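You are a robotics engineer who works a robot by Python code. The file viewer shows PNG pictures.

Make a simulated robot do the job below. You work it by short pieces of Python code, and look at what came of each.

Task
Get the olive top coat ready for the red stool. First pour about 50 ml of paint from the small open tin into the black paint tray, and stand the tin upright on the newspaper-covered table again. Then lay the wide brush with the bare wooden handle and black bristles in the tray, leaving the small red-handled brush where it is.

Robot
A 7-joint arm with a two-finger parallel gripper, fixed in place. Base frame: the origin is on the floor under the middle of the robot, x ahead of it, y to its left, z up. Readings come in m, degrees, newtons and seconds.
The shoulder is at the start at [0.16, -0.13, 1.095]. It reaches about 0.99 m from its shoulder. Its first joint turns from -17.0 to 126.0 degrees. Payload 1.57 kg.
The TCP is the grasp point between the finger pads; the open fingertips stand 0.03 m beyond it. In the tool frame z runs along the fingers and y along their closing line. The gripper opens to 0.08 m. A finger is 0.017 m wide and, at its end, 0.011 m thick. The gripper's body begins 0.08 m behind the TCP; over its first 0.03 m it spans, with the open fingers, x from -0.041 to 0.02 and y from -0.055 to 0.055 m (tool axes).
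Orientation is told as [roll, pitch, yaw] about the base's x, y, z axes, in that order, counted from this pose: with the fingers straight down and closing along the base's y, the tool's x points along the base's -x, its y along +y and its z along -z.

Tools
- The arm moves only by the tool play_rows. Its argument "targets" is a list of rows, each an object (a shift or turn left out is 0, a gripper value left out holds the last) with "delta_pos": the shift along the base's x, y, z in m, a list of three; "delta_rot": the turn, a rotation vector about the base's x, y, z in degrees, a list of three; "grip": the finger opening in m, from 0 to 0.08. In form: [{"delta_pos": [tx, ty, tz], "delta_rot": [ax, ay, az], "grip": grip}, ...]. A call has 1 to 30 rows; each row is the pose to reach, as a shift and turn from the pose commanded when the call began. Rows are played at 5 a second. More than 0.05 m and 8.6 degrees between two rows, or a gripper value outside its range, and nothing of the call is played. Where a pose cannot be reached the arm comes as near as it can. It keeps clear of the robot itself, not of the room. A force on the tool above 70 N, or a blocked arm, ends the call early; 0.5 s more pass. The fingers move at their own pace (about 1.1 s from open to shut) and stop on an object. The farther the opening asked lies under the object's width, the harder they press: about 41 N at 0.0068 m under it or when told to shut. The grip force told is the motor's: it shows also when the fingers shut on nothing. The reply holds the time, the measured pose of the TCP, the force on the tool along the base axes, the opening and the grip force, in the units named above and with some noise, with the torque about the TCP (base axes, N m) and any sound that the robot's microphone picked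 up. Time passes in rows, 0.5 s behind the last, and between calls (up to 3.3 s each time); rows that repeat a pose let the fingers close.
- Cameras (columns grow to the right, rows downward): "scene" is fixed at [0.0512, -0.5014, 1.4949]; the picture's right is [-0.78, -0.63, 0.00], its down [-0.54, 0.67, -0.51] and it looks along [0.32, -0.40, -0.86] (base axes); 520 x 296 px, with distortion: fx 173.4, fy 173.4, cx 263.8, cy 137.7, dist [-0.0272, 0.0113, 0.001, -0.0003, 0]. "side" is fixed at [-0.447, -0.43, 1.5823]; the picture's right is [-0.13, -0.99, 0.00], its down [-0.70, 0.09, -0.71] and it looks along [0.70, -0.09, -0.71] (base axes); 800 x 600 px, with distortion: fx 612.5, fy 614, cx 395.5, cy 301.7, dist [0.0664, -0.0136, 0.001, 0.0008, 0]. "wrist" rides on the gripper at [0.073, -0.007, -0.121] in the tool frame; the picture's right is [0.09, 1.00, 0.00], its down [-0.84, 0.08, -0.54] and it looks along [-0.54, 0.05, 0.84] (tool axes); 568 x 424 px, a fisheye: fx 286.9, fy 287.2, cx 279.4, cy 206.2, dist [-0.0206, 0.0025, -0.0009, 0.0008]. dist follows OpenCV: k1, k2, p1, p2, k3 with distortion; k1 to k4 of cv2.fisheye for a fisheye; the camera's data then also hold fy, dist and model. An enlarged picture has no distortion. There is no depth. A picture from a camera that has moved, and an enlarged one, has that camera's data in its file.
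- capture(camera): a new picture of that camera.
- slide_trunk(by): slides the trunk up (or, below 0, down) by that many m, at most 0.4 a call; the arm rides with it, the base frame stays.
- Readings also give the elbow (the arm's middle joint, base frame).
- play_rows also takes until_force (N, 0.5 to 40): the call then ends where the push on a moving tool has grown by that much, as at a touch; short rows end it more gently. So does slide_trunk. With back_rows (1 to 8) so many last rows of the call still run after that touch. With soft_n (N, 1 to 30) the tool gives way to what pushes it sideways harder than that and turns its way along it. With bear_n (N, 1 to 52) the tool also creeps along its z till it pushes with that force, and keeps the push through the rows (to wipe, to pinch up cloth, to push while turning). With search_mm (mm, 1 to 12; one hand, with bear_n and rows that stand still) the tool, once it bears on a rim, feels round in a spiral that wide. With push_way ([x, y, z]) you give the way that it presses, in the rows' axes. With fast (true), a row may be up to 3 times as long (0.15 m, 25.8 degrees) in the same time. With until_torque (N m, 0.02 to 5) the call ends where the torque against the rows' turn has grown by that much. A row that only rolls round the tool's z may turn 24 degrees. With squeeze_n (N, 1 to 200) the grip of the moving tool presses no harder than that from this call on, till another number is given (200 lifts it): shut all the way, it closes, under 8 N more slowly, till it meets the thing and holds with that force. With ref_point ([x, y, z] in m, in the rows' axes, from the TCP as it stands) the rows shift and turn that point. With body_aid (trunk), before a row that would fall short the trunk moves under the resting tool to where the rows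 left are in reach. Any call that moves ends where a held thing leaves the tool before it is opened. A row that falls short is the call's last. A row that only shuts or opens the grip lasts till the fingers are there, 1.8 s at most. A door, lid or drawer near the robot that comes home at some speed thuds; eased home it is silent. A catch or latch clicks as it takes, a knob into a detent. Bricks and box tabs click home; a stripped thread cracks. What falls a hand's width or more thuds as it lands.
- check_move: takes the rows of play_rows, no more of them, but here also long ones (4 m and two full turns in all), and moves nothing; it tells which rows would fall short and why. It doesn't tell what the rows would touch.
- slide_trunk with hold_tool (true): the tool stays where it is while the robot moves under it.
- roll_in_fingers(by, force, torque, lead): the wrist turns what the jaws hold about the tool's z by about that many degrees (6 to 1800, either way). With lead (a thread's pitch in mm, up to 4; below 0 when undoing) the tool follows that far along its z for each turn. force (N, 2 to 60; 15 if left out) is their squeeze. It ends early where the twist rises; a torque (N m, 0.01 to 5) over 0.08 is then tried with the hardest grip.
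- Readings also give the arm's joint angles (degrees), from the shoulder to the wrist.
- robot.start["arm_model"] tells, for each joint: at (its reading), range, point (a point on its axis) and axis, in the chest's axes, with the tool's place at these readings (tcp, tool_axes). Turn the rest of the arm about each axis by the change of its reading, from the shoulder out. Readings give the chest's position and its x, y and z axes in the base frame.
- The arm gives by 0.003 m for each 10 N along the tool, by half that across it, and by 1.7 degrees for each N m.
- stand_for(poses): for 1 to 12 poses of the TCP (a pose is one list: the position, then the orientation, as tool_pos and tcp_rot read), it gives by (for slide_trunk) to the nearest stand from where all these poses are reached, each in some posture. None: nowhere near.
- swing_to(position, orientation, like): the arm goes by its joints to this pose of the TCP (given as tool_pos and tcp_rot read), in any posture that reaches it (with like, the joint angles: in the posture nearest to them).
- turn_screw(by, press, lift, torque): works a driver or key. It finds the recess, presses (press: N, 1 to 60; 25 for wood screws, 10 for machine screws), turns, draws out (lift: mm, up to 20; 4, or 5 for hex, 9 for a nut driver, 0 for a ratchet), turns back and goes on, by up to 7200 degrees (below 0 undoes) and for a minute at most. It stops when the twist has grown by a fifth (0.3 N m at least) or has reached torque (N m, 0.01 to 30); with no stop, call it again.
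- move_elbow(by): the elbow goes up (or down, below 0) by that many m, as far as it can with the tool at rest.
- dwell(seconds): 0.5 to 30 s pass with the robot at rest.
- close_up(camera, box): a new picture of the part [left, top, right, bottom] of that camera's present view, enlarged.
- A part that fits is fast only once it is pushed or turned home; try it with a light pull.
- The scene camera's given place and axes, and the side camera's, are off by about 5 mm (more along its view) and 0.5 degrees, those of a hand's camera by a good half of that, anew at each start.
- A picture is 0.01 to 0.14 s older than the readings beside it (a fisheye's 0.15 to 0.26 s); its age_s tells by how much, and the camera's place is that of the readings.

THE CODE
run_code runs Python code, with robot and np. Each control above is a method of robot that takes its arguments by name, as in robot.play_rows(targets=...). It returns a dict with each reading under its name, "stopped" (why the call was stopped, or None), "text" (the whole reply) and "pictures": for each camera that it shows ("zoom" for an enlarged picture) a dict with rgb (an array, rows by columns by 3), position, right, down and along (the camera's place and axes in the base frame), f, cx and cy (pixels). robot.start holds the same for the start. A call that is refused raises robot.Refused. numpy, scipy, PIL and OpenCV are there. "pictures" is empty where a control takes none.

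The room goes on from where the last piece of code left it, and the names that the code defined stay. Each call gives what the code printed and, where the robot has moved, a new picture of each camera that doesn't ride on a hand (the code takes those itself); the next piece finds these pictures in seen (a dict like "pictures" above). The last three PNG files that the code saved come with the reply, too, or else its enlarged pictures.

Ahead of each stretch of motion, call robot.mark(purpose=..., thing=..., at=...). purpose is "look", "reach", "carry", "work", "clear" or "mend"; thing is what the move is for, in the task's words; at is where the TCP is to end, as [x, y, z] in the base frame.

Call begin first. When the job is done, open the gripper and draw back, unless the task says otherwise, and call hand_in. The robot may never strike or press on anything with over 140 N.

Request:
begin()

```text
The code runs in /workdir/runs/start0.
time: 0.0
tool_pos: [0.7087, -0.0365, 1.0866]
tcp_rot: [0.0, 0.0, -0.1]
wrist_force: [-0.3, -0.8, -0.3]
moment: [-0.02, 0.03, 0.01]
width: 0.0799
grip_force: 0.0
joint angles: [-12.8, 27.3, -4.2, 89.0, 2.1, 63.7, 8.1]
elbow: [0.3751, -0.0833, 1.4351]
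trunk travel left (down, up): [-0.67, 0.12]
chest position: [0.1617, 0.0003, 1.0941]
chest axes: [[1.0, 0.0, -0.0006], [0.0, 1.0, -0.0003], [0.0006, 0.0003, 1.0]]
at 0 s; pictures: scene, side
```

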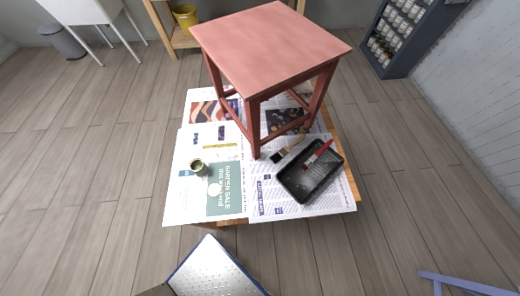

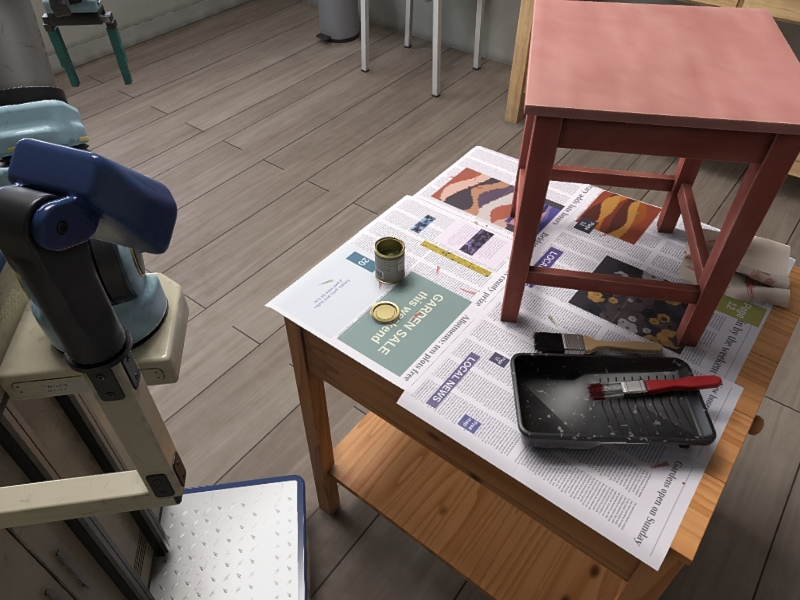

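```python
import cv2
from PIL import Image
print(robot.start.keys())
print(robot.start['arm_model'])
for k,v in robot.start['pictures'].items():
    print(k,{a:b for a,b in v.items() if a!='rgb'})
z1=robot.close_up(camera='side',box=[340,215,460,335])
z2=robot.close_up(camera='side',box=[490,300,750,470])
z3=robot.close_up(camera='scene',box=[260,120,360,215])
for z in (z1,z2,z3):
    print(z['text']); print({a:b for a,b in z['pictures']['zoom'].items() if a!='rgb'}, z['pictures']['zoom']['rgb'].shape)
```

```text
dict_keys(['stopped', 'text', 'time', 'tool_pos', 'tcp_rot', 'wrist_force', 'moment', 'width', 'grip_force', 'joint angles', 'elbow', 'trunk travel left (down, up)', 'chest position', 'chest axes', 'pictures', 'arm_model'])
{'at': [-12.77, 27.3, -4.22, 89.03, 2.13, 63.75, 8.08], 'range': [[-15.0, 124.0], [-18.0, 155.0], [-147.0, 147.0], [2.0, 147.0], [-164.0, 164.0], [-115.0, 115.0], [-172.0, 172.0]], 'point': [[-0.0006, -0.1303, -0.0996], [-0.0006, -0.1303, 0.0004], [0.0534, -0.1181, 0.1079], [0.2137, -0.0848, 0.3407], [0.3321, -0.0665, 0.3252], [0.5479, -0.036, 0.2178], [0.5479, -0.036, 0.1478]], 'axis': [[0.0006, 0.0003, -1.0], [-0.221, 0.9753, 0.0002], [0.4468, 0.1011, 0.8889], [-0.1565, 0.9871, -0.0336], [0.8882, 0.1258, -0.4418], [-0.1403, 0.9901, -0.0002], [0.0006, -0.0001, -1.0]], 'slides': [False, False, False, False, False, False, False], 'tcp': [0.548, -0.036, -0.0072], 'tool_axes': [[-1.0, 0.0002, -0.0006], [0.0002, 1.0, -0.0001], [0.0006, -0.0001, -1.0]]}
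scene {'position': array([ 0.0512, -0.5014,  1.4949]), 'right': array([-0.7751, -0.6319,  0.    ]), 'down': array([-0.5422,  0.6651, -0.5134]), 'along': array([ 0.3244, -0.3979, -0.8581]), 'f': 173.4, 'cx': 263.8, 'cy': 137.7, 'fy': 173.4, 'dist': array([-0.0272,  0.0113,  0.001 , -0.0003,  0.    ]), 'model': 'radial', 'age_s': 0.028}
wrist {'position': array([ 0.6365, -0.0413,  1.2066]), 'right': array([-9.170e-02,  9.958e-01,  1.000e-04]), 'down': array([0.8373, 0.0771, 0.5413]), 'along': array([ 0.539 ,  0.0497, -0.8408]), 'f': 286.9, 'cx': 279.4, 'cy': 206.2, 'fy': 287.2, 'dist': array([-0.0206,  0.0025, -0.0009,  0.0008]), 'model': 'fisheye', 'age_s': 0.205}
side {'position': array([-0.447 , -0.43  ,  1.5823]), 'right': array([-0.1257, -0.9921,  0.    ]), 'down': array([-0.7003,  0.0887, -0.7083]), 'along': array([ 0.7027, -0.089 , -0.7059]), 'f': 612.5, 'cx': 395.5, 'cy': 301.7, 'fy': 614.0, 'dist': array([ 0.0664, -0.0136,  0.001 ,  0.0008,  0.    ]), 'model': 'radial', 'age_s': 0.037}
5.03 times; it has an f, cx and cy of its own
{'position': array([-0.447 , -0.43  ,  1.5823]), 'right': array([-0.1257, -0.9921,  0.    ]), 'down': array([-0.7003,  0.0887, -0.7083]), 'along': array([ 0.7027, -0.089 , -0.7059]), 'f': 3080.3, 'cx': 377.3, 'cy': 434.4, 'age_s': 0.037} (602, 800, 3)
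3.16 times; it has an f, cx and cy of its own
{'position': array([-0.447 , -0.43  ,  1.5823]), 'right': array([-0.1257, -0.9921,  0.    ]), 'down': array([-0.7003,  0.0887, -0.7083]), 'along': array([ 0.7027, -0.089 , -0.7059]), 'f': 1933.9, 'cx': -296.2, 'cy': 40.5, 'age_s': 0.037} (602, 800, 3)
3.08 times; it has an f, cx and cy of its own
{'position': array([ 0.0512, -0.5014,  1.4949]), 'right': array([-0.7751, -0.6319,  0.    ]), 'down': array([-0.5422,  0.6651, -0.5134]), 'along': array([ 0.3244, -0.3979, -0.8581]), 'f': 533.6, 'cx': 116.2, 'cy': 55.0, 'age_s': 0.028} (295, 520, 3)
at 0 s; pictures: 002_zoom.png, 003_zoom.png, 004_zoom.png
```

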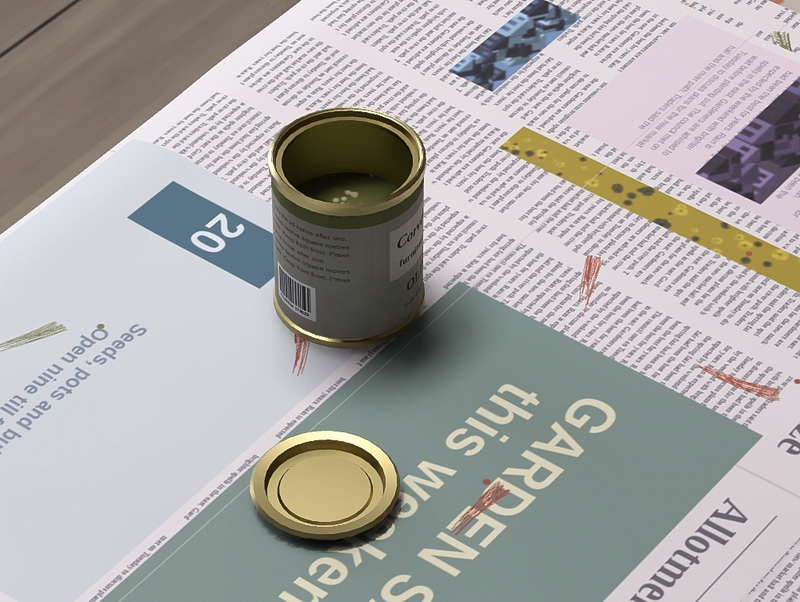

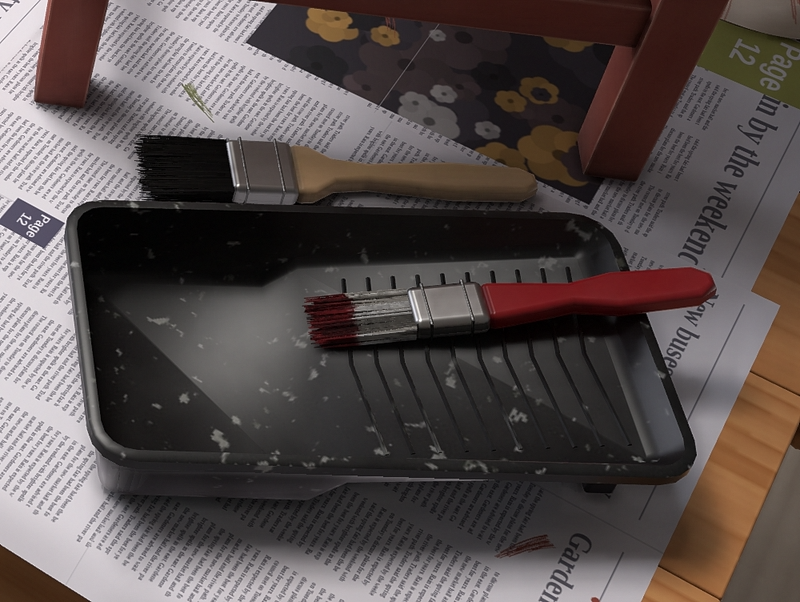

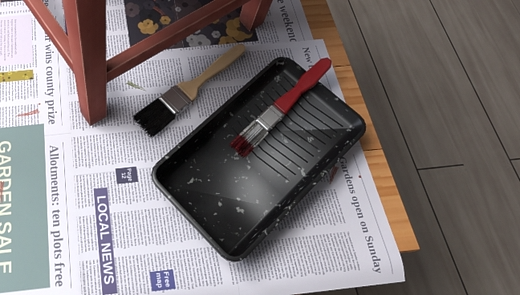

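```python
def zoom(cam,box,name=None,scale=1):
    p=robot.close_up(camera=cam,box=box)['pictures']['zoom']
    if name:
        im=Image.fromarray(p['rgb'])
        if scale!=1: im=im.resize((im.width*scale,im.height*scale),Image.BICUBIC)
        im.save(name)
    return p
def ray(p,u,v):
    fy=p.get('fy',p['f'])
    K=np.array([[p['f'],0,p['cx']],[0,fy,p['cy']],[0,0,1.]])
    pt=np.array([[[u,v]]],float)
    if p.get('model')=='fisheye':
        x,y=cv2.fisheye.undistortPoints(pt,K,np.array(p['dist'],float))[0,0]
    elif 'dist' in p:
        x,y=cv2.undistortPoints(pt,K,np.array(p['dist'],float))[0,0]
    else:
        x,y=(u-p['cx'])/p['f'],(v-p['cy'])/fy
    d=np.array(p['along'])+x*np.array(p['right'])+y*np.array(p['down'])
    return np.array(p['position'],float),d/np.linalg.norm(d)
def onz(p,u,v,z):
    o,d=ray(p,u,v); return o+d*(z-o[2])/d[2]
def tri(*obs):
    A=np.zeros((3,3));b=np.zeros(3);R=[]
    for p,u,v in obs:
        o,d=ray(p,u,v);M=np.eye(3)-np.outer(d,d);A+=M;b+=M@o;R.append((o,M))
    X=np.linalg.solve(A,b)
    return X,[round(float(np.linalg.norm(M@(X-o))),4) for o,M in R]
def proj(p,X):
    X=np.atleast_2d(np.array(X,float))-np.array(p['position'])
    c=np.stack([X@np.array(p['right']),X@np.array(p['down']),X@np.array(p['along'])],1)
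    fy=p.get('fy',p['f'])
    K=np.array([[p['f'],0,p['cx']],[0,fy,p['cy']],[0,0,1.]])
    if p.get('model')=='fisheye':
        return cv2.fisheye.projectPoints(c[None],np.zeros(3),np.zeros(3),K,np.array(p['dist'],float))[0].reshape(-1,2)
    return cv2.projectPoints(c,np.zeros(3),np.zeros(3),K,np.array(p.get('dist',np.zeros(5)),float))[0].reshape(-1,2)
np.set_printoptions(precision=4,suppress=True)
S_tin=z1['pictures']['zoom'];S_tray=z2['pictures']['zoom'];C_tray=z3['pictures']['zoom']
C_tin=zoom('scene',[175,150,235,200],'a.png',2)
C_br=zoom('scene',[262,126,322,176],'b.png',2)
C_tr2=zoom('scene',[270,134,350,208],'c.png',2)
```

```text
at 0 s; pictures: a.png, b.png, c.png
```

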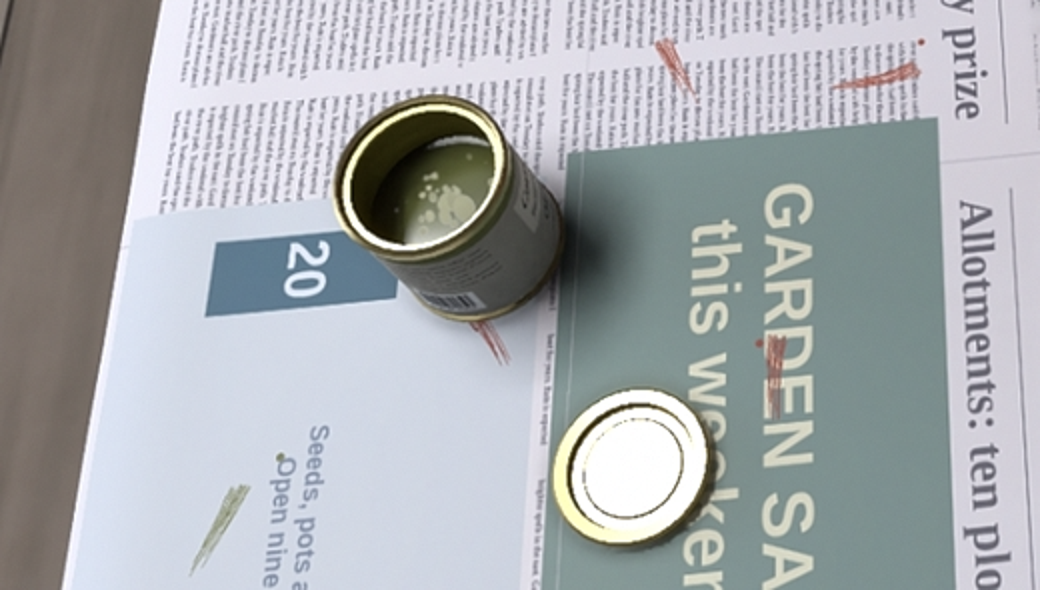

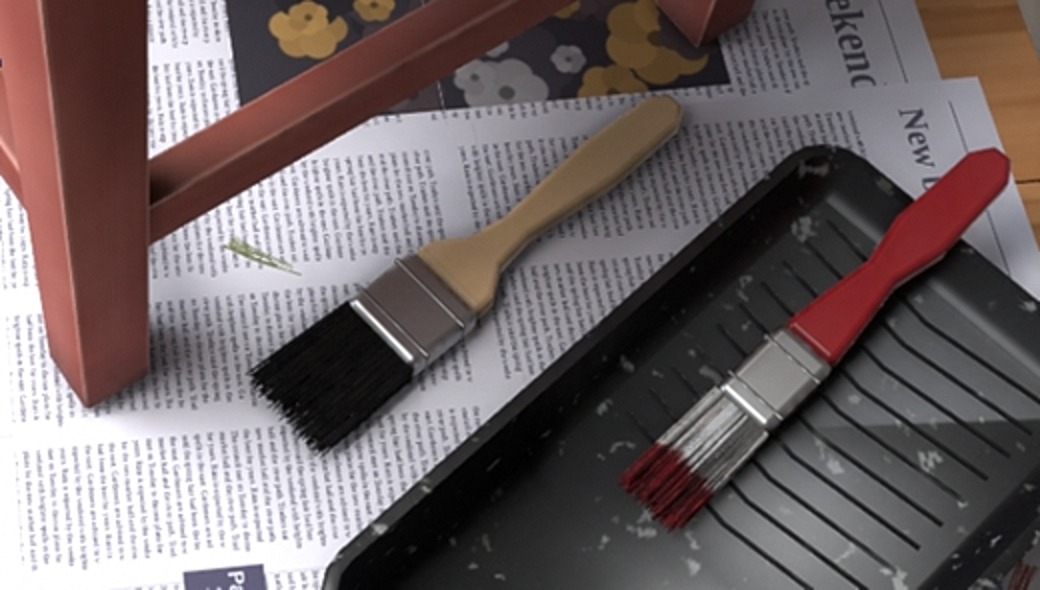

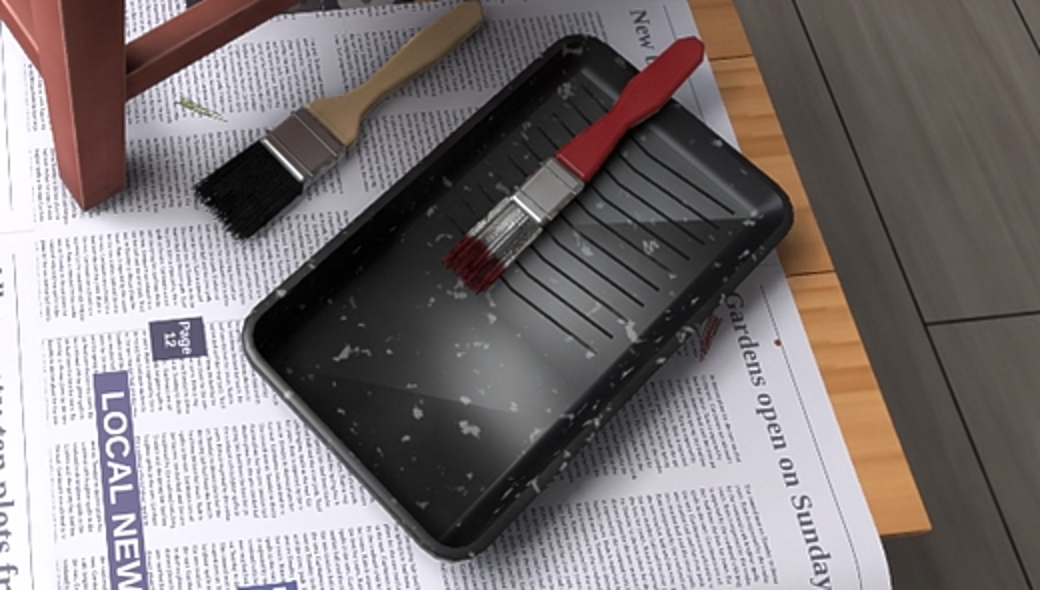

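```python
h=lambda U,V:((U-0.5)/2,(V-0.5)/2)
pairs={'blue TL':((S_tin,173,181),(C_tin,*h(216,242))),
'blue BL':((S_tin,127,216),(C_tin,*h(205,317))),
'green TR':((S_tin,763,435),(C_tin,*h(937,117))),
'green TL':((S_tin,460,281),(C_tin,*h(568,153))),
'olive dot':((S_tin,100,327),(C_tin,*h(280,457))),
'red dot':((S_tin,487,482),(C_tin,*h(759,343))),
'red dot2':((S_tin,797,381),(C_tin,*h(921,41))),
'lid c':((S_tin,324,481),(C_tin,*h(633,466))),
'tin top c':((S_tin,348,154),(C_tin,*h(421,175))),
'leg corner':((S_tray,36,102),(C_br,*h(52,362))),
'leg corner2':((S_tray,84,107),(C_br,*h(86,406))),
'olive stroke':((S_tray,214,122),(C_br,*h(299,274))),
'handle end':((S_tray,536,183),(C_br,*h(672,101))),
'red end':((S_tray,714,283),(C_br,*h(1001,155))),
'page12':((S_tray,65,222),(C_tr2,*h(202,317))),
'page12b':((S_tray,18,198),(C_tr2,*h(149,322))),
}
for k,v in pairs.items(): print(k,*tri(*v))
```

```text
blue TL [ 0.4995 -0.47    0.7842] [0.0025, 0.0025]
blue BL [ 0.4781 -0.4503  0.7861] [0.0026, 0.0026]
green TR [ 0.3272 -0.6727  0.7867] [0.0023, 0.0023]
green TL [ 0.4248 -0.575   0.7858] [0.0024, 0.0024]
olive dot [ 0.4183 -0.4358  0.7832] [0.0027, 0.0027]
red dot [ 0.3175 -0.5692  0.7849] [0.0024, 0.0024]
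red dot2 [ 0.3536 -0.6916  0.7867] [0.0026, 0.0026]
lid c [ 0.3171 -0.5106  0.7931] [0.003, 0.003]
tin top c [ 0.4185 -0.531   0.8588] [0.0022, 0.0022]
leg corner [ 0.3102 -0.7292  0.7459] [0.0043, 0.0043]
leg corner2 [ 0.2789 -0.7312  0.7707] [0.0105, 0.0105]
olive stroke [ 0.2465 -0.808   0.7857] [0.0021, 0.0021]
handle end [ 0.1752 -0.9625  0.7932] [0.0019, 0.0019]
red end [ 0.0593 -0.981   0.8507] [0.0018, 0.0018]
page12 [ 0.1851 -0.7062  0.7869] [0.0021, 0.0021]
page12b [ 0.2056 -0.6861  0.7857] [0.0025, 0.0025]
at 0 s; pictures: none, as the robot has not moved
```

```python
S_tin2=zoom('side',[365,230,415,290],'a.png')
print({a:b for a,b in S_tin2.items() if a!='rgb'})
C_tin2=zoom('scene',[185,154,213,180],'b.png',2)
C_st=zoom('scene',[150,0,370,230],'c.png',3)
```

```text
{'position': array([-0.447 , -0.43  ,  1.5823]), 'right': array([-0.1257, -0.9921,  0.    ]), 'down': array([-0.7003,  0.0887, -0.7083]), 'along': array([ 0.7027, -0.089 , -0.7059]), 'f': 6160.6, 'cx': 454.9, 'cy': 718.8, 'age_s': 0.037}
at 0 s; pictures: a.png, b.png, c.png
```

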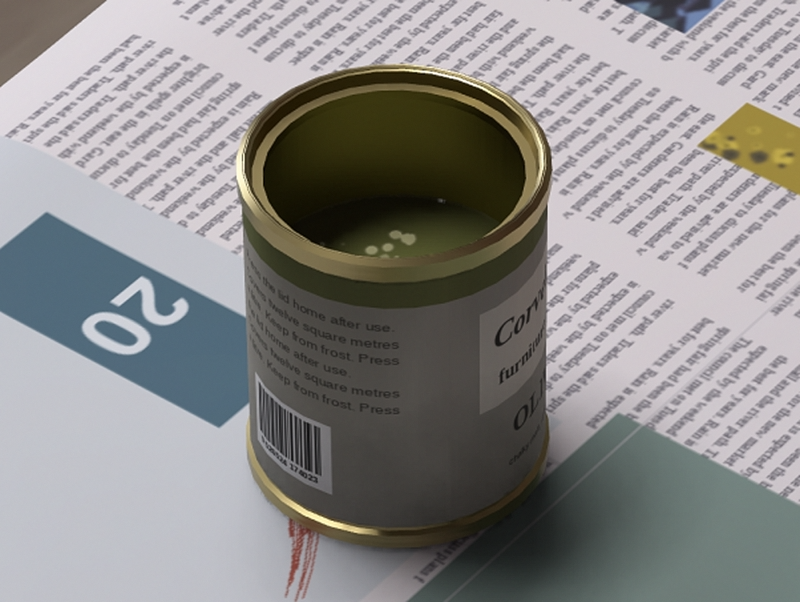

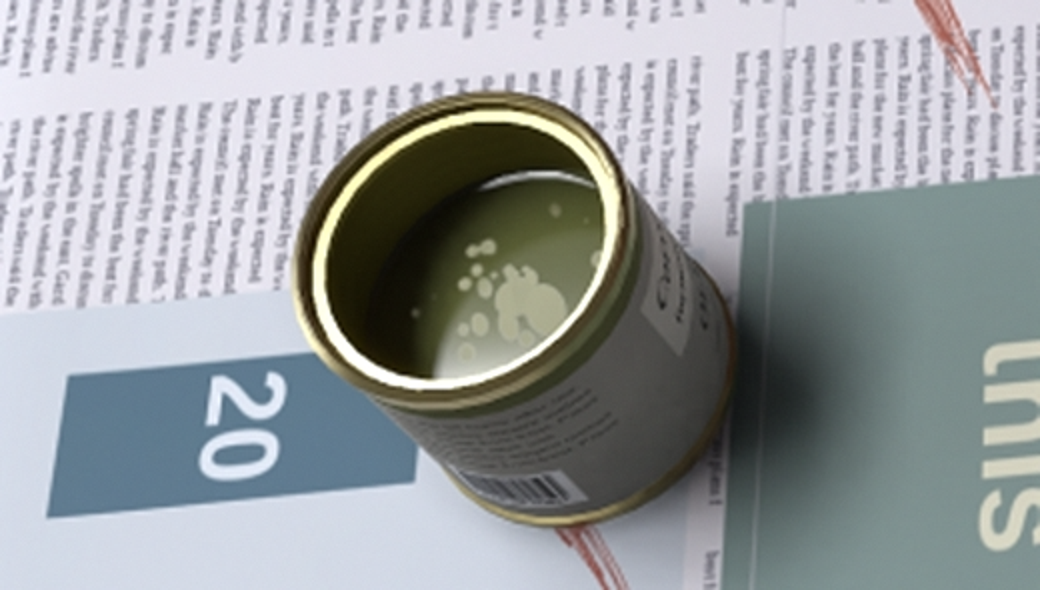

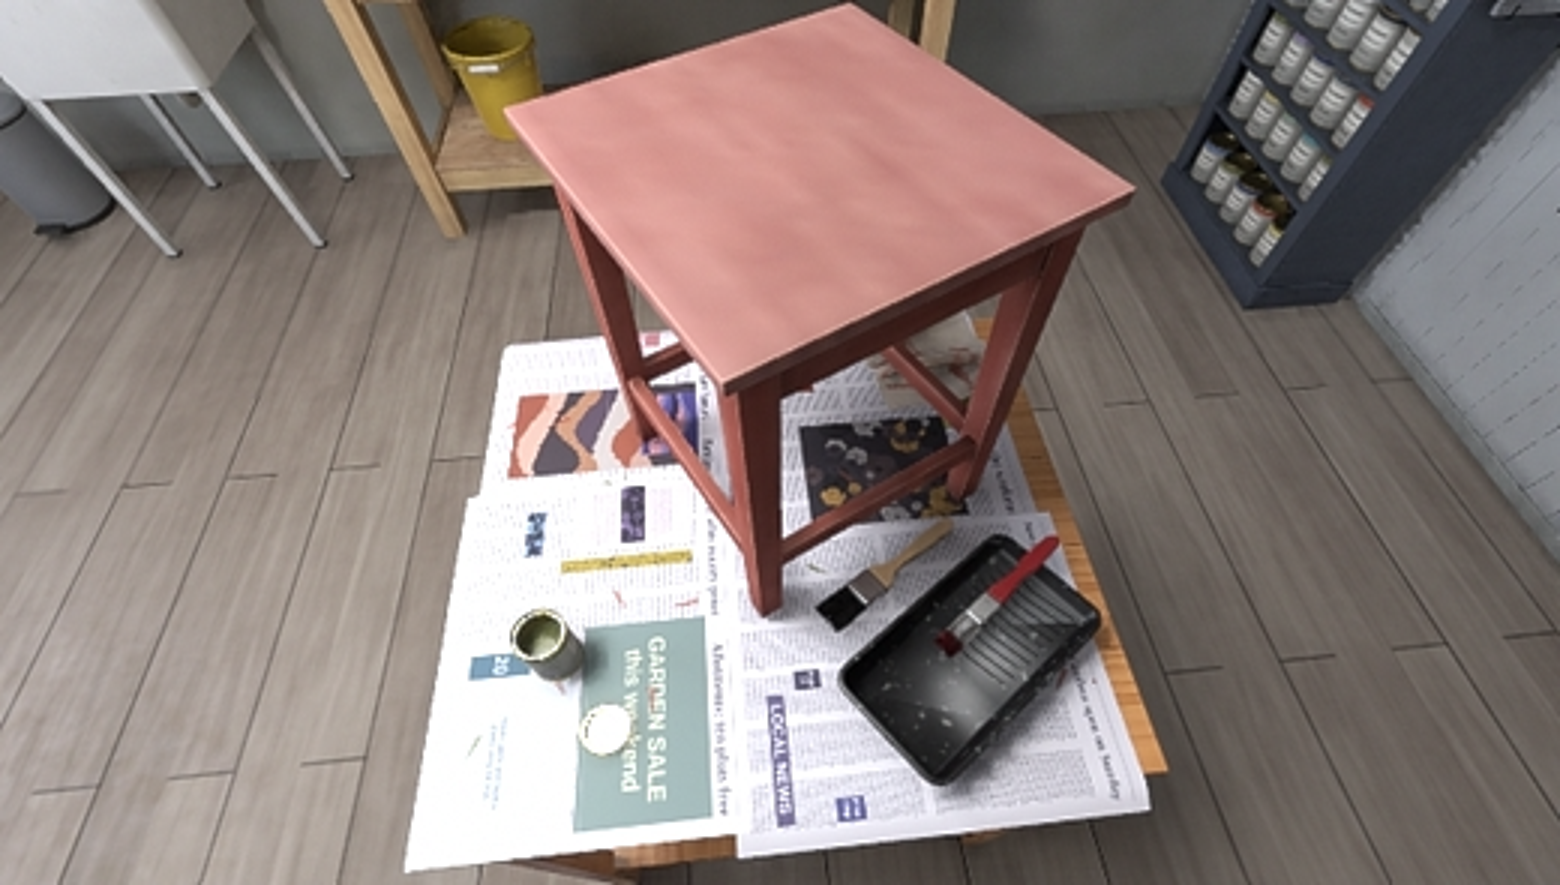

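```python
from scipy.optimize import least_squares
side0=robot.start['pictures']['side']; scene0=robot.start['pictures']['scene']
def fitc(p,pts,z):
    P=np.array([onz(p,u,v,z)[:2] for u,v in pts])
    r=least_squares(lambda q:np.linalg.norm(P-q[:2],axis=1)-q[2],[*P.mean(0),0.03])
    return r.x,np.abs(r.fun).max()
outer_s=[(237,165),(552,165),(394,64),(300,86),(500,92),(260,118),(536,124)]
inner_s=[(264,178),(525,172),(394,90),(394,257),(310,110),(480,112)]
for z in (0.855,0.859):
    print(z,'outer',fitc(S_tin2,outer_s,z),'inner',fitc(S_tin2,inner_s[:3]+inner_s[4:],z))
    print(z,'outerC',fitc(C_tin2,[h(*q) for q in [(293,275),(480,90),(637,205),(360,142),(580,115),(320,360)]],z),'innerC',fitc(C_tin2,[h(*q) for q in [(327,280),(485,122),(604,215),(425,380),(380,165),(550,320)]],z))
print('bottom',fitc(S_tin2,[(247,460),(400,549),(550,440),(300,523),(500,515)],0.786))
print('bottomC',fitc(C_tin2,[h(*q) for q in [(738,345),(560,528),(680,465),(470,503),(720,280)]],0.786))
print('bubble',tri((S_tin2,396,235),(C_tin2,*h(473,250))),tri((S_tin2,408,239),(C_tin2,*h(488,247))),tri((S_tin2,372,251),(C_tin2,*h(465,284))))
for z in (0.825,0.83,0.835):
    print(z,fitc(S_tin2,[(300,219),(345,201),(400,195),(450,201),(497,223)],z),fitc(C_tin2,[h(*q) for q in [(368,310),(400,235),(485,180),(540,170),(590,178)]],z))
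h3=lambda U,V:((U-1)/3,(V-1)/3)
print('stool top near',tri((side0,525,106),(C_st,*h3(722,385))))
print('stool top left',tri((side0,535,-2),(C_st,*h3(505,108))))
print('stool top far',tri((side0,766,10),(C_st,*h3(850,4))))
for n,q in dict(near=(722,385),left=(505,108),far=(850,4),right=(1135,189)).items(): print(n,onz(C_st,*h3(*q),1.23))
print('legs',onz(S_tray,36,102,.785),onz(S_tray,84,107,.785),onz(S_tray,586,176,.785),onz(S_tray,636,180,.785),onz(C_br,*h(86,406),.785))
```

```text
0.855 outer (array([ 0.4218, -0.5288,  0.0288]), np.float64(0.00041894510972276255)) inner (array([ 0.4192, -0.5284,  0.0239]), np.float64(0.00024485821265331914))
0.855 outerC (array([ 0.4202, -0.5338,  0.0294]), np.float64(0.00037405054340605703)) innerC (array([ 0.4202, -0.5334,  0.0235]), np.float64(0.0012237789287322214))
0.859 outer (array([ 0.417 , -0.5283,  0.0286]), np.float64(0.0004166409980526503)) inner (array([ 0.4144, -0.5279,  0.0238]), np.float64(0.00024351154296539668))
0.859 outerC (array([ 0.4179, -0.5336,  0.0293]), np.float64(0.00037171236206711214)) innerC (array([ 0.4179, -0.5332,  0.0234]), np.float64(0.0012161291155109236))
bottom (array([ 0.4216, -0.5287,  0.0291]), np.float64(0.0007493685004881095))
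bottomC (array([ 0.424 , -0.5342,  0.0303]), np.float64(0.0006869051294990068))
bubble (array([ 0.4355, -0.5331,  0.8257]), [0.0025, 0.0025]) (array([ 0.4336, -0.5352,  0.8261]), [0.0025, 0.0025]) (array([ 0.4315, -0.528 ,  0.8257]), [0.0024, 0.0024])
0.825 (array([ 0.4223, -0.5288,  0.0265]), np.float64(0.00017510537597400372)) (array([ 0.4222, -0.5335,  0.0259]), np.float64(0.00042220115945186196))
0.83 (array([ 0.4166, -0.5282,  0.0263]), np.float64(0.00017394925972783956)) (array([ 0.4195, -0.5332,  0.0257]), np.float64(0.00041904993422677353))
0.835 (array([ 0.4108, -0.5275,  0.0261]), np.float64(0.0001727931433958413)) (array([ 0.4167, -0.533 ,  0.0255]), np.float64(0.0004158987086881234))
stool top near (array([ 0.2593, -0.6868,  1.2038]), [0.0015, 0.0015])
stool top left (array([ 0.5941, -0.7939,  1.2128]), [0.0013, 0.0013])
stool top far (array([ 0.5001, -1.1376,  1.2061]), [0.0016, 0.0016])
near [ 0.2411 -0.6718  1.23  ]
left [ 0.563  -0.7779  1.23  ]
far [ 0.4653 -1.0884  1.23  ]
right [ 0.1442 -0.9835  1.23  ]
legs [ 0.2741 -0.7109  0.785 ] [ 0.2669 -0.7368  0.785 ] [ 0.1823 -0.995   0.785 ] [ 0.1761 -1.0207  0.785 ] [ 0.275 -0.716  0.785]
at 0 s; pictures: none, as the robot has not moved
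```

```python
G=zoom('side',[10,0,170,110],'a.png')
S_st=zoom('side',[490,220,740,400],'b.png')
C_st2=zoom('scene',[240,100,330,170],'c.png',2)
```

```text
at 0 s; pictures: a.png, b.png, c.png
```

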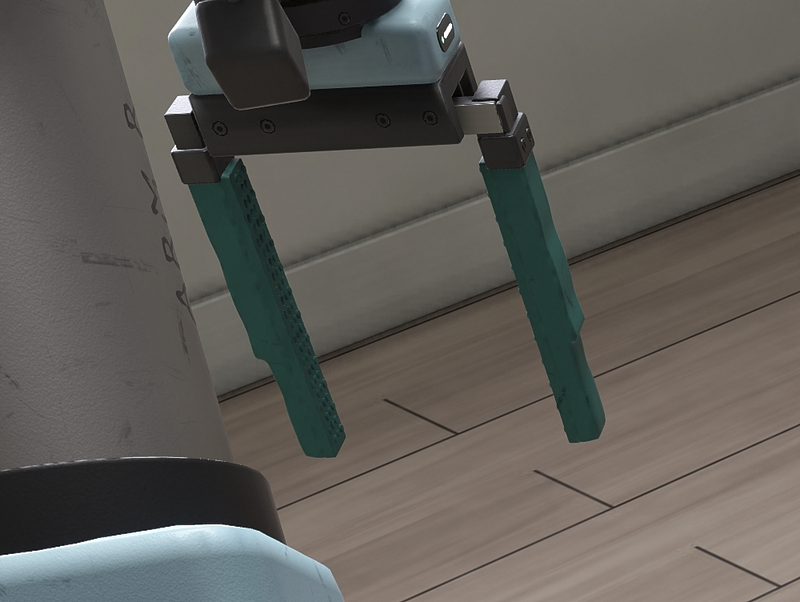

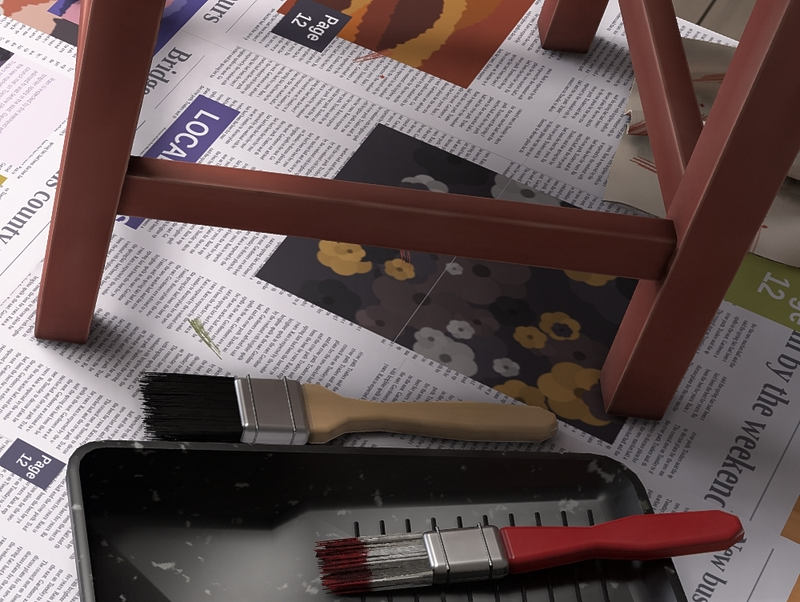

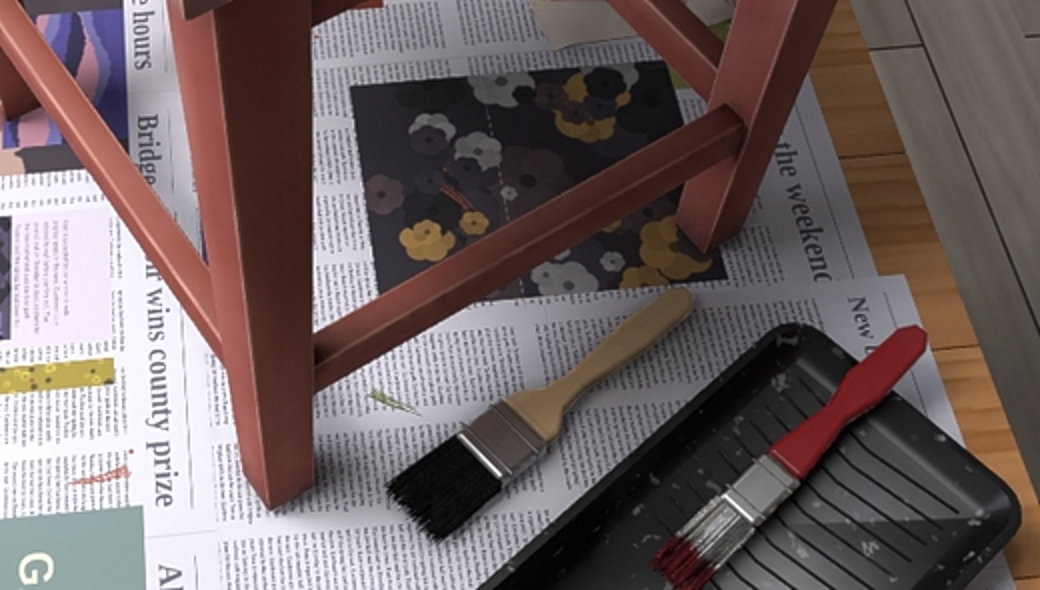

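```python
W0=robot.start['pictures']['wrist']
Image.fromarray(W0['rgb']).resize((1136,848),Image.BICUBIC).save('a.png')
```

```text
at 0 s; pictures: a.png
```

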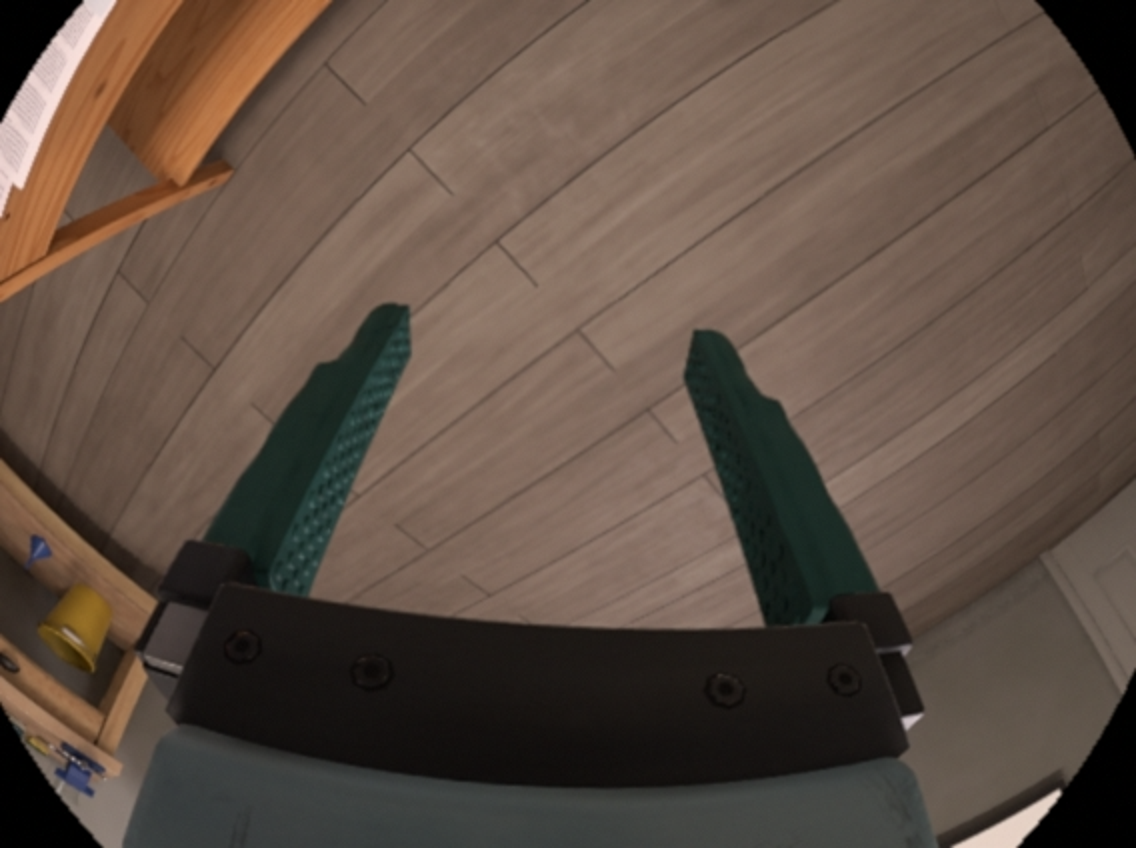

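```python
from scipy.spatial.transform import Rotation as Rot, Slerp
print('rail far top front',tri((S_st,674,236),(C_st2,*h(745,127))))
print('rail far bot front',tri((S_st,662,281),(C_st2,*h(739,152))))
print('rail near top front',tri((S_st,127,174),(C_st2,*h(314,368))))
print('leg far',tri((S_st,606,415),(C_st2,*h(706,254))), 'leg near',tri((S_st,36,339),(C_st2,*h(271,510))))
print('ferrule corners',tri((S_st,236,378),(C_br,*h(352,301))),tri((S_st,299,381),(C_br,*h(413,256))),tri((S_st,308,432),(C_br,*h(473,313))),tri((S_st,243,429),(C_br,*h(411,362))))
for n,q in dict(tipL=(250,372),tipR=(322,451),neckL=(508,215),neckR=(533,238),fatL=(590,137),fatR=(625,170),end=(674,100)).items(): print(n,onz(C_br,*h(*q),0.796))
print('red ferrule',tri((S_tray,412,288),(C_br,*h(724,380))),tri((S_tray,482,285),(C_br,*h(783,328))),tri((S_tray,490,318),(C_br,*h(830,366))))
print('red tip',tri((S_tray,305,298),(C_br,*h(622,480))),tri((S_tray,311,345),(C_br,*h(675,528))))
print('rib ends',tri((S_tray,632,447),(C_tr2,*h(738,213))),tri((S_tray,386,450),(C_tr2,*h(597,354))),tri((S_tray,568,268),(C_br,*h(829,218))),tri((S_tray,343,278),(C_br,*h(627,408))))
for z in (0.825,0.83,0.835,0.84):
    print(z,'side',[onz(S_tray,*q,z)[:2] for q in [(73,210),(105,455),(690,465),(605,222)]],'\n   scene',[onz(C_tr2,*h(*q),z)[:2] for q in [(243,330),(452,560),(794,208),(578,35)]])
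for s in (-1,1):
    print(proj(G,[[0.7087+dx,-0.0365+s*0.04,1.0566] for dx in (-.0085,.0085)]))
```

```text
rail far top front (array([ 0.1834, -0.9849,  0.9157]), [0.0008, 0.0008])
rail far bot front (array([ 0.1839, -0.9919,  0.8851]), [0.0026, 0.0026])
rail near top front (array([ 0.2647, -0.7415,  0.9108]), [0.0025, 0.0025])
leg far (array([ 0.1813, -0.9947,  0.7877]), [0.0025, 0.0025]) leg near (array([ 0.2739, -0.7134,  0.7848]), [0.0029, 0.0029])
ferrule corners (array([ 0.2201, -0.805 ,  0.7998]), [0.0026, 0.0026]) (array([ 0.2134, -0.8359,  0.8002]), [0.0017, 0.0017]) (array([ 0.1823, -0.8315,  0.7963]), [0.0025, 0.0025]) (array([ 0.1887, -0.7997,  0.7962]), [0.0031, 0.0031])
tipL [ 0.233  -0.7618  0.796 ]
tipR [ 0.1931 -0.7537  0.796 ]
neckL [ 0.1963 -0.8779  0.796 ]
neckR [ 0.183  -0.8756  0.796 ]
fatL [ 0.1912 -0.9279  0.796 ]
fatR [ 0.172  -0.9239  0.796 ]
end [ 0.1745 -0.964   0.796 ]
red ferrule (array([ 0.0922, -0.8518,  0.826 ]), [0.0028, 0.0028]) (array([ 0.0862, -0.8824,  0.8302]), [0.0012, 0.0012]) (array([ 0.0656, -0.8778,  0.8322]), [0.002, 0.002])
red tip (array([ 0.1006, -0.8025,  0.8149]), [0.0024, 0.0024]) (array([ 0.0768, -0.7999,  0.8093]), [0.004, 0.004])
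rib ends (array([-0.0061, -0.9189,  0.8224]), [0.0026, 0.0026]) (array([ 0.0128, -0.8107,  0.8114]), [0.002, 0.002]) (array([ 0.0966, -0.9352,  0.8231]), [0.0026, 0.0026]) (array([ 0.1147, -0.8291,  0.809 ]), [0.0028, 0.0028])
0.825 side [array([ 0.1617, -0.6969]), array([ 0.0179, -0.6735]), array([-0.0207, -0.9359]), array([ 0.1201, -0.9624])] 
   scene [array([ 0.1576, -0.7049]), array([ 0.0165, -0.6787]), array([-0.0276, -0.9416]), array([ 0.1147, -0.9625])]
0.83 side [array([ 0.1577, -0.6951]), array([ 0.0148, -0.6719]), array([-0.0235, -0.9326]), array([ 0.1164, -0.9589])] 
   scene [array([ 0.1569, -0.7034]), array([ 0.0168, -0.6774]), array([-0.027 , -0.9383]), array([ 0.1143, -0.9591])]
0.835 side [array([ 0.1537, -0.6933]), array([ 0.0117, -0.6703]), array([-0.0263, -0.9292]), array([ 0.1126, -0.9554])] 
   scene [array([ 0.1561, -0.7019]), array([ 0.017 , -0.6761]), array([-0.0264, -0.935 ]), array([ 0.1138, -0.9556])]
0.84 side [array([ 0.1497, -0.6916]), array([ 0.0087, -0.6687]), array([-0.0291, -0.9259]), array([ 0.1089, -0.9519])] 
   scene [array([ 0.1553, -0.7004]), array([ 0.0173, -0.6747]), array([-0.0258, -0.9317]), array([ 0.1133, -0.9522])]
[[575.0228 437.5187]
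 [583.2945 416.3461]]
[[345.6664 450.3502]
 [356.3705 428.9133]]
at 0 s; pictures: none, as the robot has not moved
```

```python
from scipy.interpolate import CubicSpline, PchipInterpolator
R0=Rot.from_matrix(np.diag([-1.,1,-1]))
def ori(r,p,y): return Rot.from_euler('xyz',[r,p,y],degrees=True)*R0
def rpy(R): return (R*R0.inv()).as_euler('xyz',degrees=True)
AM=robot.start['arm_model']; chest=np.array(robot.start['chest position'])
def fk(q,chest=chest):
    R=np.eye(3);t=np.zeros(3);pts=[];axs=[]
    for i in range(7):
        a=np.array(AM['axis'][i]);a=a/np.linalg.norm(a);p=np.array(AM['point'][i])
        pts.append(R@p+t+chest);axs.append(R@a)
        Ri=Rot.from_rotvec(a*np.radians(q[i]-AM['at'][i])).as_matrix()
        t=t+R@(p-Ri@p);R=R@Ri
    return R@np.array(AM['tcp'])+t+chest,Rot.from_matrix(R@np.array(AM['tool_axes']).T),np.array(pts),np.array(axs)
def ik(P,R,q):
    q=np.array(q,float)
    for it in range(60):
        p,r,pts,axs=fk(q)
        e=np.r_[P-p,0.3*(R*r.inv()).as_rotvec()]
        if np.linalg.norm(e)<1e-5:break
        J=np.r_[np.cross(axs,p-pts).T,0.3*axs.T]
        q+=np.degrees(J.T@np.linalg.solve(J@J.T+1e-4*np.eye(6),e))
    return q
def path(way,v=0.03,w=6.0,n=None,ease=True):
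    # way: list of [x,y,z,roll,pitch,yaw]; smooth, eased
    W=np.array(way,float)
    d=np.maximum(np.linalg.norm(np.diff(W[:,:3],axis=0),axis=1)/v,[np.degrees((ori(*b[3:])*ori(*a[3:]).inv()).magnitude())/w for a,b in zip(W[:-1],W[1:])])
    s=np.r_[0,np.cumsum(d)]; f=PchipInterpolator(s,W)
    n=n or int(np.ceil(s[-1]+(2 if ease else 0)))
    sp=np.ones(n)
    if ease and n>=4: sp[[0,-1]]=0.35; sp[[1,-2]]=0.72
    u=np.cumsum(sp)/sp.sum()*s[-1]
    return [(x[:3],ori(*x[3:])) for x in f(u)]
cmd=[np.array([0.7090,-0.0362,1.0866]),ori(0,0,0)]
def cur(): return [*cmd[0],*rpy(cmd[1])]
def mkrows(ps,grip=None):
    rows=[]
    for i,(P,R) in enumerate(ps):
        r={'delta_pos':[float(x) for x in P-cmd[0]],'delta_rot':[float(x) for x in np.degrees((R*cmd[1].inv()).as_rotvec())]}
        g=grip[i] if isinstance(grip,(list,np.ndarray)) else grip
        if g is not None: r['grip']=float(g)
        rows.append(r)
    return rows
def play(ps,grip=None,**k):
    global last
    last=robot.play_rows(targets=mkrows(ps,grip),**k)
    if last['stopped']: cmd[:]=[np.array(last['tool_pos']),ori(*last['tcp_rot'])]
    else: cmd[:]=[np.array(ps[-1][0]),ps[-1][1]]
    print(last['text']); print('cmd',np.array(cur()))
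    return last
def sim(ps,q,every=4):
    for i,(P,R) in enumerate(ps):
        q2=ik(P,R,q)
        if i%every==0 or i==len(ps)-1: print(i,np.round(q2),'step',np.abs(q2-q).max().round(1),'elbow',fk(q2)[2][3].round(2),'wrist',fk(q2)[2][5].round(2))
        q=q2
    return q
q0=np.array(robot.start['joint angles'])
for az in (-60,-100):
    print('az',az)
    d=np.array([np.cos(np.radians(az)),np.sin(np.radians(az)),0]);T=np.array([0.421,-0.531,0.826])
    pre=T-0.09*d+[0,0,0.063]
    ps=path([cur(),[*(T-0.17*d+[0.04,0.02,0.14]),0,-42,az*0.85],[*pre,0,-52,az],[*T,0,-52,az]],v=0.04)
    q=sim(ps,q0); print(robot.check_move(targets=mkrows(ps))['text'])
    ps=path([[*T,0,-52,az],[0.40,-0.535,0.89,0,-52,az-2],[0.24,-0.58,0.91,0,-52,(az-130)/2],[0.10,-0.715,0.90,0,-52,-130],[0.10,-0.715,0.875,0,25,-130]])
    q=sim(ps,q)
```

```text
az -60
0 [-13.  24.  -5.  94.   2.  61.   9.] step 5.2 elbow [ 0.36 -0.09  1.45] wrist [ 0.69 -0.04  1.31]
4 [-14.  -1. -12. 133.  -9.  35.  28.] step 8.6 elbow [ 0.19 -0.13  1.5 ] wrist [ 0.48 -0.12  1.29]
8 [ 10. -14.  -6. 158. -49.  14.  65.] step 14.3 elbow [ 0.1  -0.12  1.5 ] wrist [ 0.34 -0.18  1.23]
12 [  19.    7.  -25.  167. -177.   34.  184.] step 11.7 elbow [ 0.24 -0.17  1.49] wrist [ 0.28 -0.24  1.14]
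16 [  33.   47.  -24.  155. -182.   70.  201.] step 5.1 elbow [ 0.42 -0.31  1.35] wrist [ 0.29 -0.32  1.01]
19 [  34.   54.  -22.  141. -181.   63.  202.] step 2.4 elbow [ 0.44 -0.34  1.31] wrist [ 0.33 -0.38  0.96]
would fall short: row 7, 8, 9, 10, 11, 12, 13, 14, 15, 16, 17, 18, 19, 20 (row 7: joint 4 at its end (1 is at the shoulder); short by 0.003 m and 0.0 degrees; another posture of the arm reaches the last pose; with body_aid the robot looks for a place from which the rows are in reach)
0 [  34.   51.  -23.  142. -182.   62.  202.] step 2.2 elbow [ 0.43 -0.33  1.32] wrist [ 0.33 -0.38  0.98]
4 [  36.   40.  -28.  148. -183.   55.  202.] step 1.8 elbow [ 0.38 -0.31  1.38] wrist [ 0.3  -0.38  1.04]
8 [  40.   40.  -33.  147. -170.   47.  206.] step 3.0 elbow [ 0.36 -0.33  1.38] wrist [ 0.26 -0.4   1.05]
12 [  46.   48.  -41.  129. -155.   26.  208.] step 6.4 elbow [ 0.36 -0.38  1.34] wrist [ 0.23 -0.52  1.04]
16 [  48.   54.  -46.  119. -148.   14.  208.] step 0.6 elbow [ 0.37 -0.4   1.31] wrist [ 0.21 -0.58  1.04]
20 [  57.   48.  -39.  114. -153.    1.  205.] step 5.0 elbow [ 0.32 -0.41  1.34] wrist [ 0.19 -0.61  1.07]
24 [  75.   46.  -27.   99. -156.  -31.  198.] step 9.5 elbow [ 0.23 -0.44  1.35] wrist [ 0.13 -0.68  1.1 ]
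28 [  90.   58.  -18.   73. -154.  -73.  195.] step 8.7 elbow [ 0.15 -0.49  1.28] wrist [ 0.05 -0.78  1.08]
29 [  91.   60.  -17.   70. -153.  -77.  195.] step 4.3 elbow [ 0.14 -0.5   1.26] wrist [ 0.04 -0.79  1.08]
az -100
0 [-13.  26.  -5.  91.   2.  62.  10.] step 2.1 elbow [ 0.37 -0.09  1.44] wrist [ 0.7  -0.04  1.31]
4 [-17.  16. -12. 109.  -2.  46.  31.] step 6.3 elbow [ 0.31 -0.1   1.47] wrist [ 0.62 -0.08  1.3 ]
8 [-25.  11. -24. 125. -21.  33.  64.] step 9.5 elbow [ 0.27 -0.1   1.48] wrist [ 0.55 -0.11  1.26]
12 [-34.  14. -41. 137. -49.  25. 105.] step 10.2 elbow [ 0.28 -0.08  1.48] wrist [ 0.5  -0.15  1.2 ]
16 [-38.  35. -59. 142. -66.  12. 138.] step 7.4 elbow [ 0.38 -0.    1.41] wrist [ 0.48 -0.2   1.13]
20 [-30.  80. -68. 138. -60. -18. 155.] step 10.4 elbow [0.53 0.04 1.15] wrist [ 0.46 -0.29  1.01]
23 [-20.  93. -69. 131. -51. -27. 152.] step 1.6 elbow [ 0.55 -0.02  1.06] wrist [ 0.45 -0.36  0.96]
every row is in reach
0 [-20.  91. -70. 131. -53. -27. 151.] step 1.5 elbow [ 0.55 -0.02  1.07] wrist [ 0.45 -0.36  0.98]
4 [-16.  86. -77. 138. -57. -30. 147.] step 2.2 elbow [ 0.56 -0.05  1.11] wrist [ 0.41 -0.37  1.04]
8 [ -1.  91. -81. 141. -51. -40. 139.] step 4.3 elbow [ 0.56 -0.16  1.08] wrist [ 0.32 -0.42  1.05]
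12 [ 21.  91. -82. 127. -55. -38. 142.] step 5.5 elbow [ 0.52 -0.31  1.08] wrist [ 0.24 -0.53  1.04]
16 [ 30.  89. -81. 119. -61. -35. 147.] step 0.8 elbow [ 0.49 -0.36  1.09] wrist [ 0.21 -0.58  1.04]
20 [ 36.  81. -79. 114. -77. -41. 153.] step 5.9 elbow [ 0.46 -0.39  1.15] wrist [ 0.19 -0.61  1.07]
24 [  49.   74.  -76.   99. -101.  -63.  164.] step 7.0 elbow [ 0.39 -0.45  1.2 ] wrist [ 0.13 -0.68  1.1 ]
28 [  69.   76.  -66.   73. -114.  -94.  175.] step 6.5 elbow [ 0.27 -0.51  1.18] wrist [ 0.05 -0.78  1.08]
29 [  71.   76.  -65.   70. -114.  -97.  176.] step 3.3 elbow [ 0.25 -0.52  1.17] wrist [ 0.04 -0.79  1.08]
at 0 s; pictures: scene, side
```

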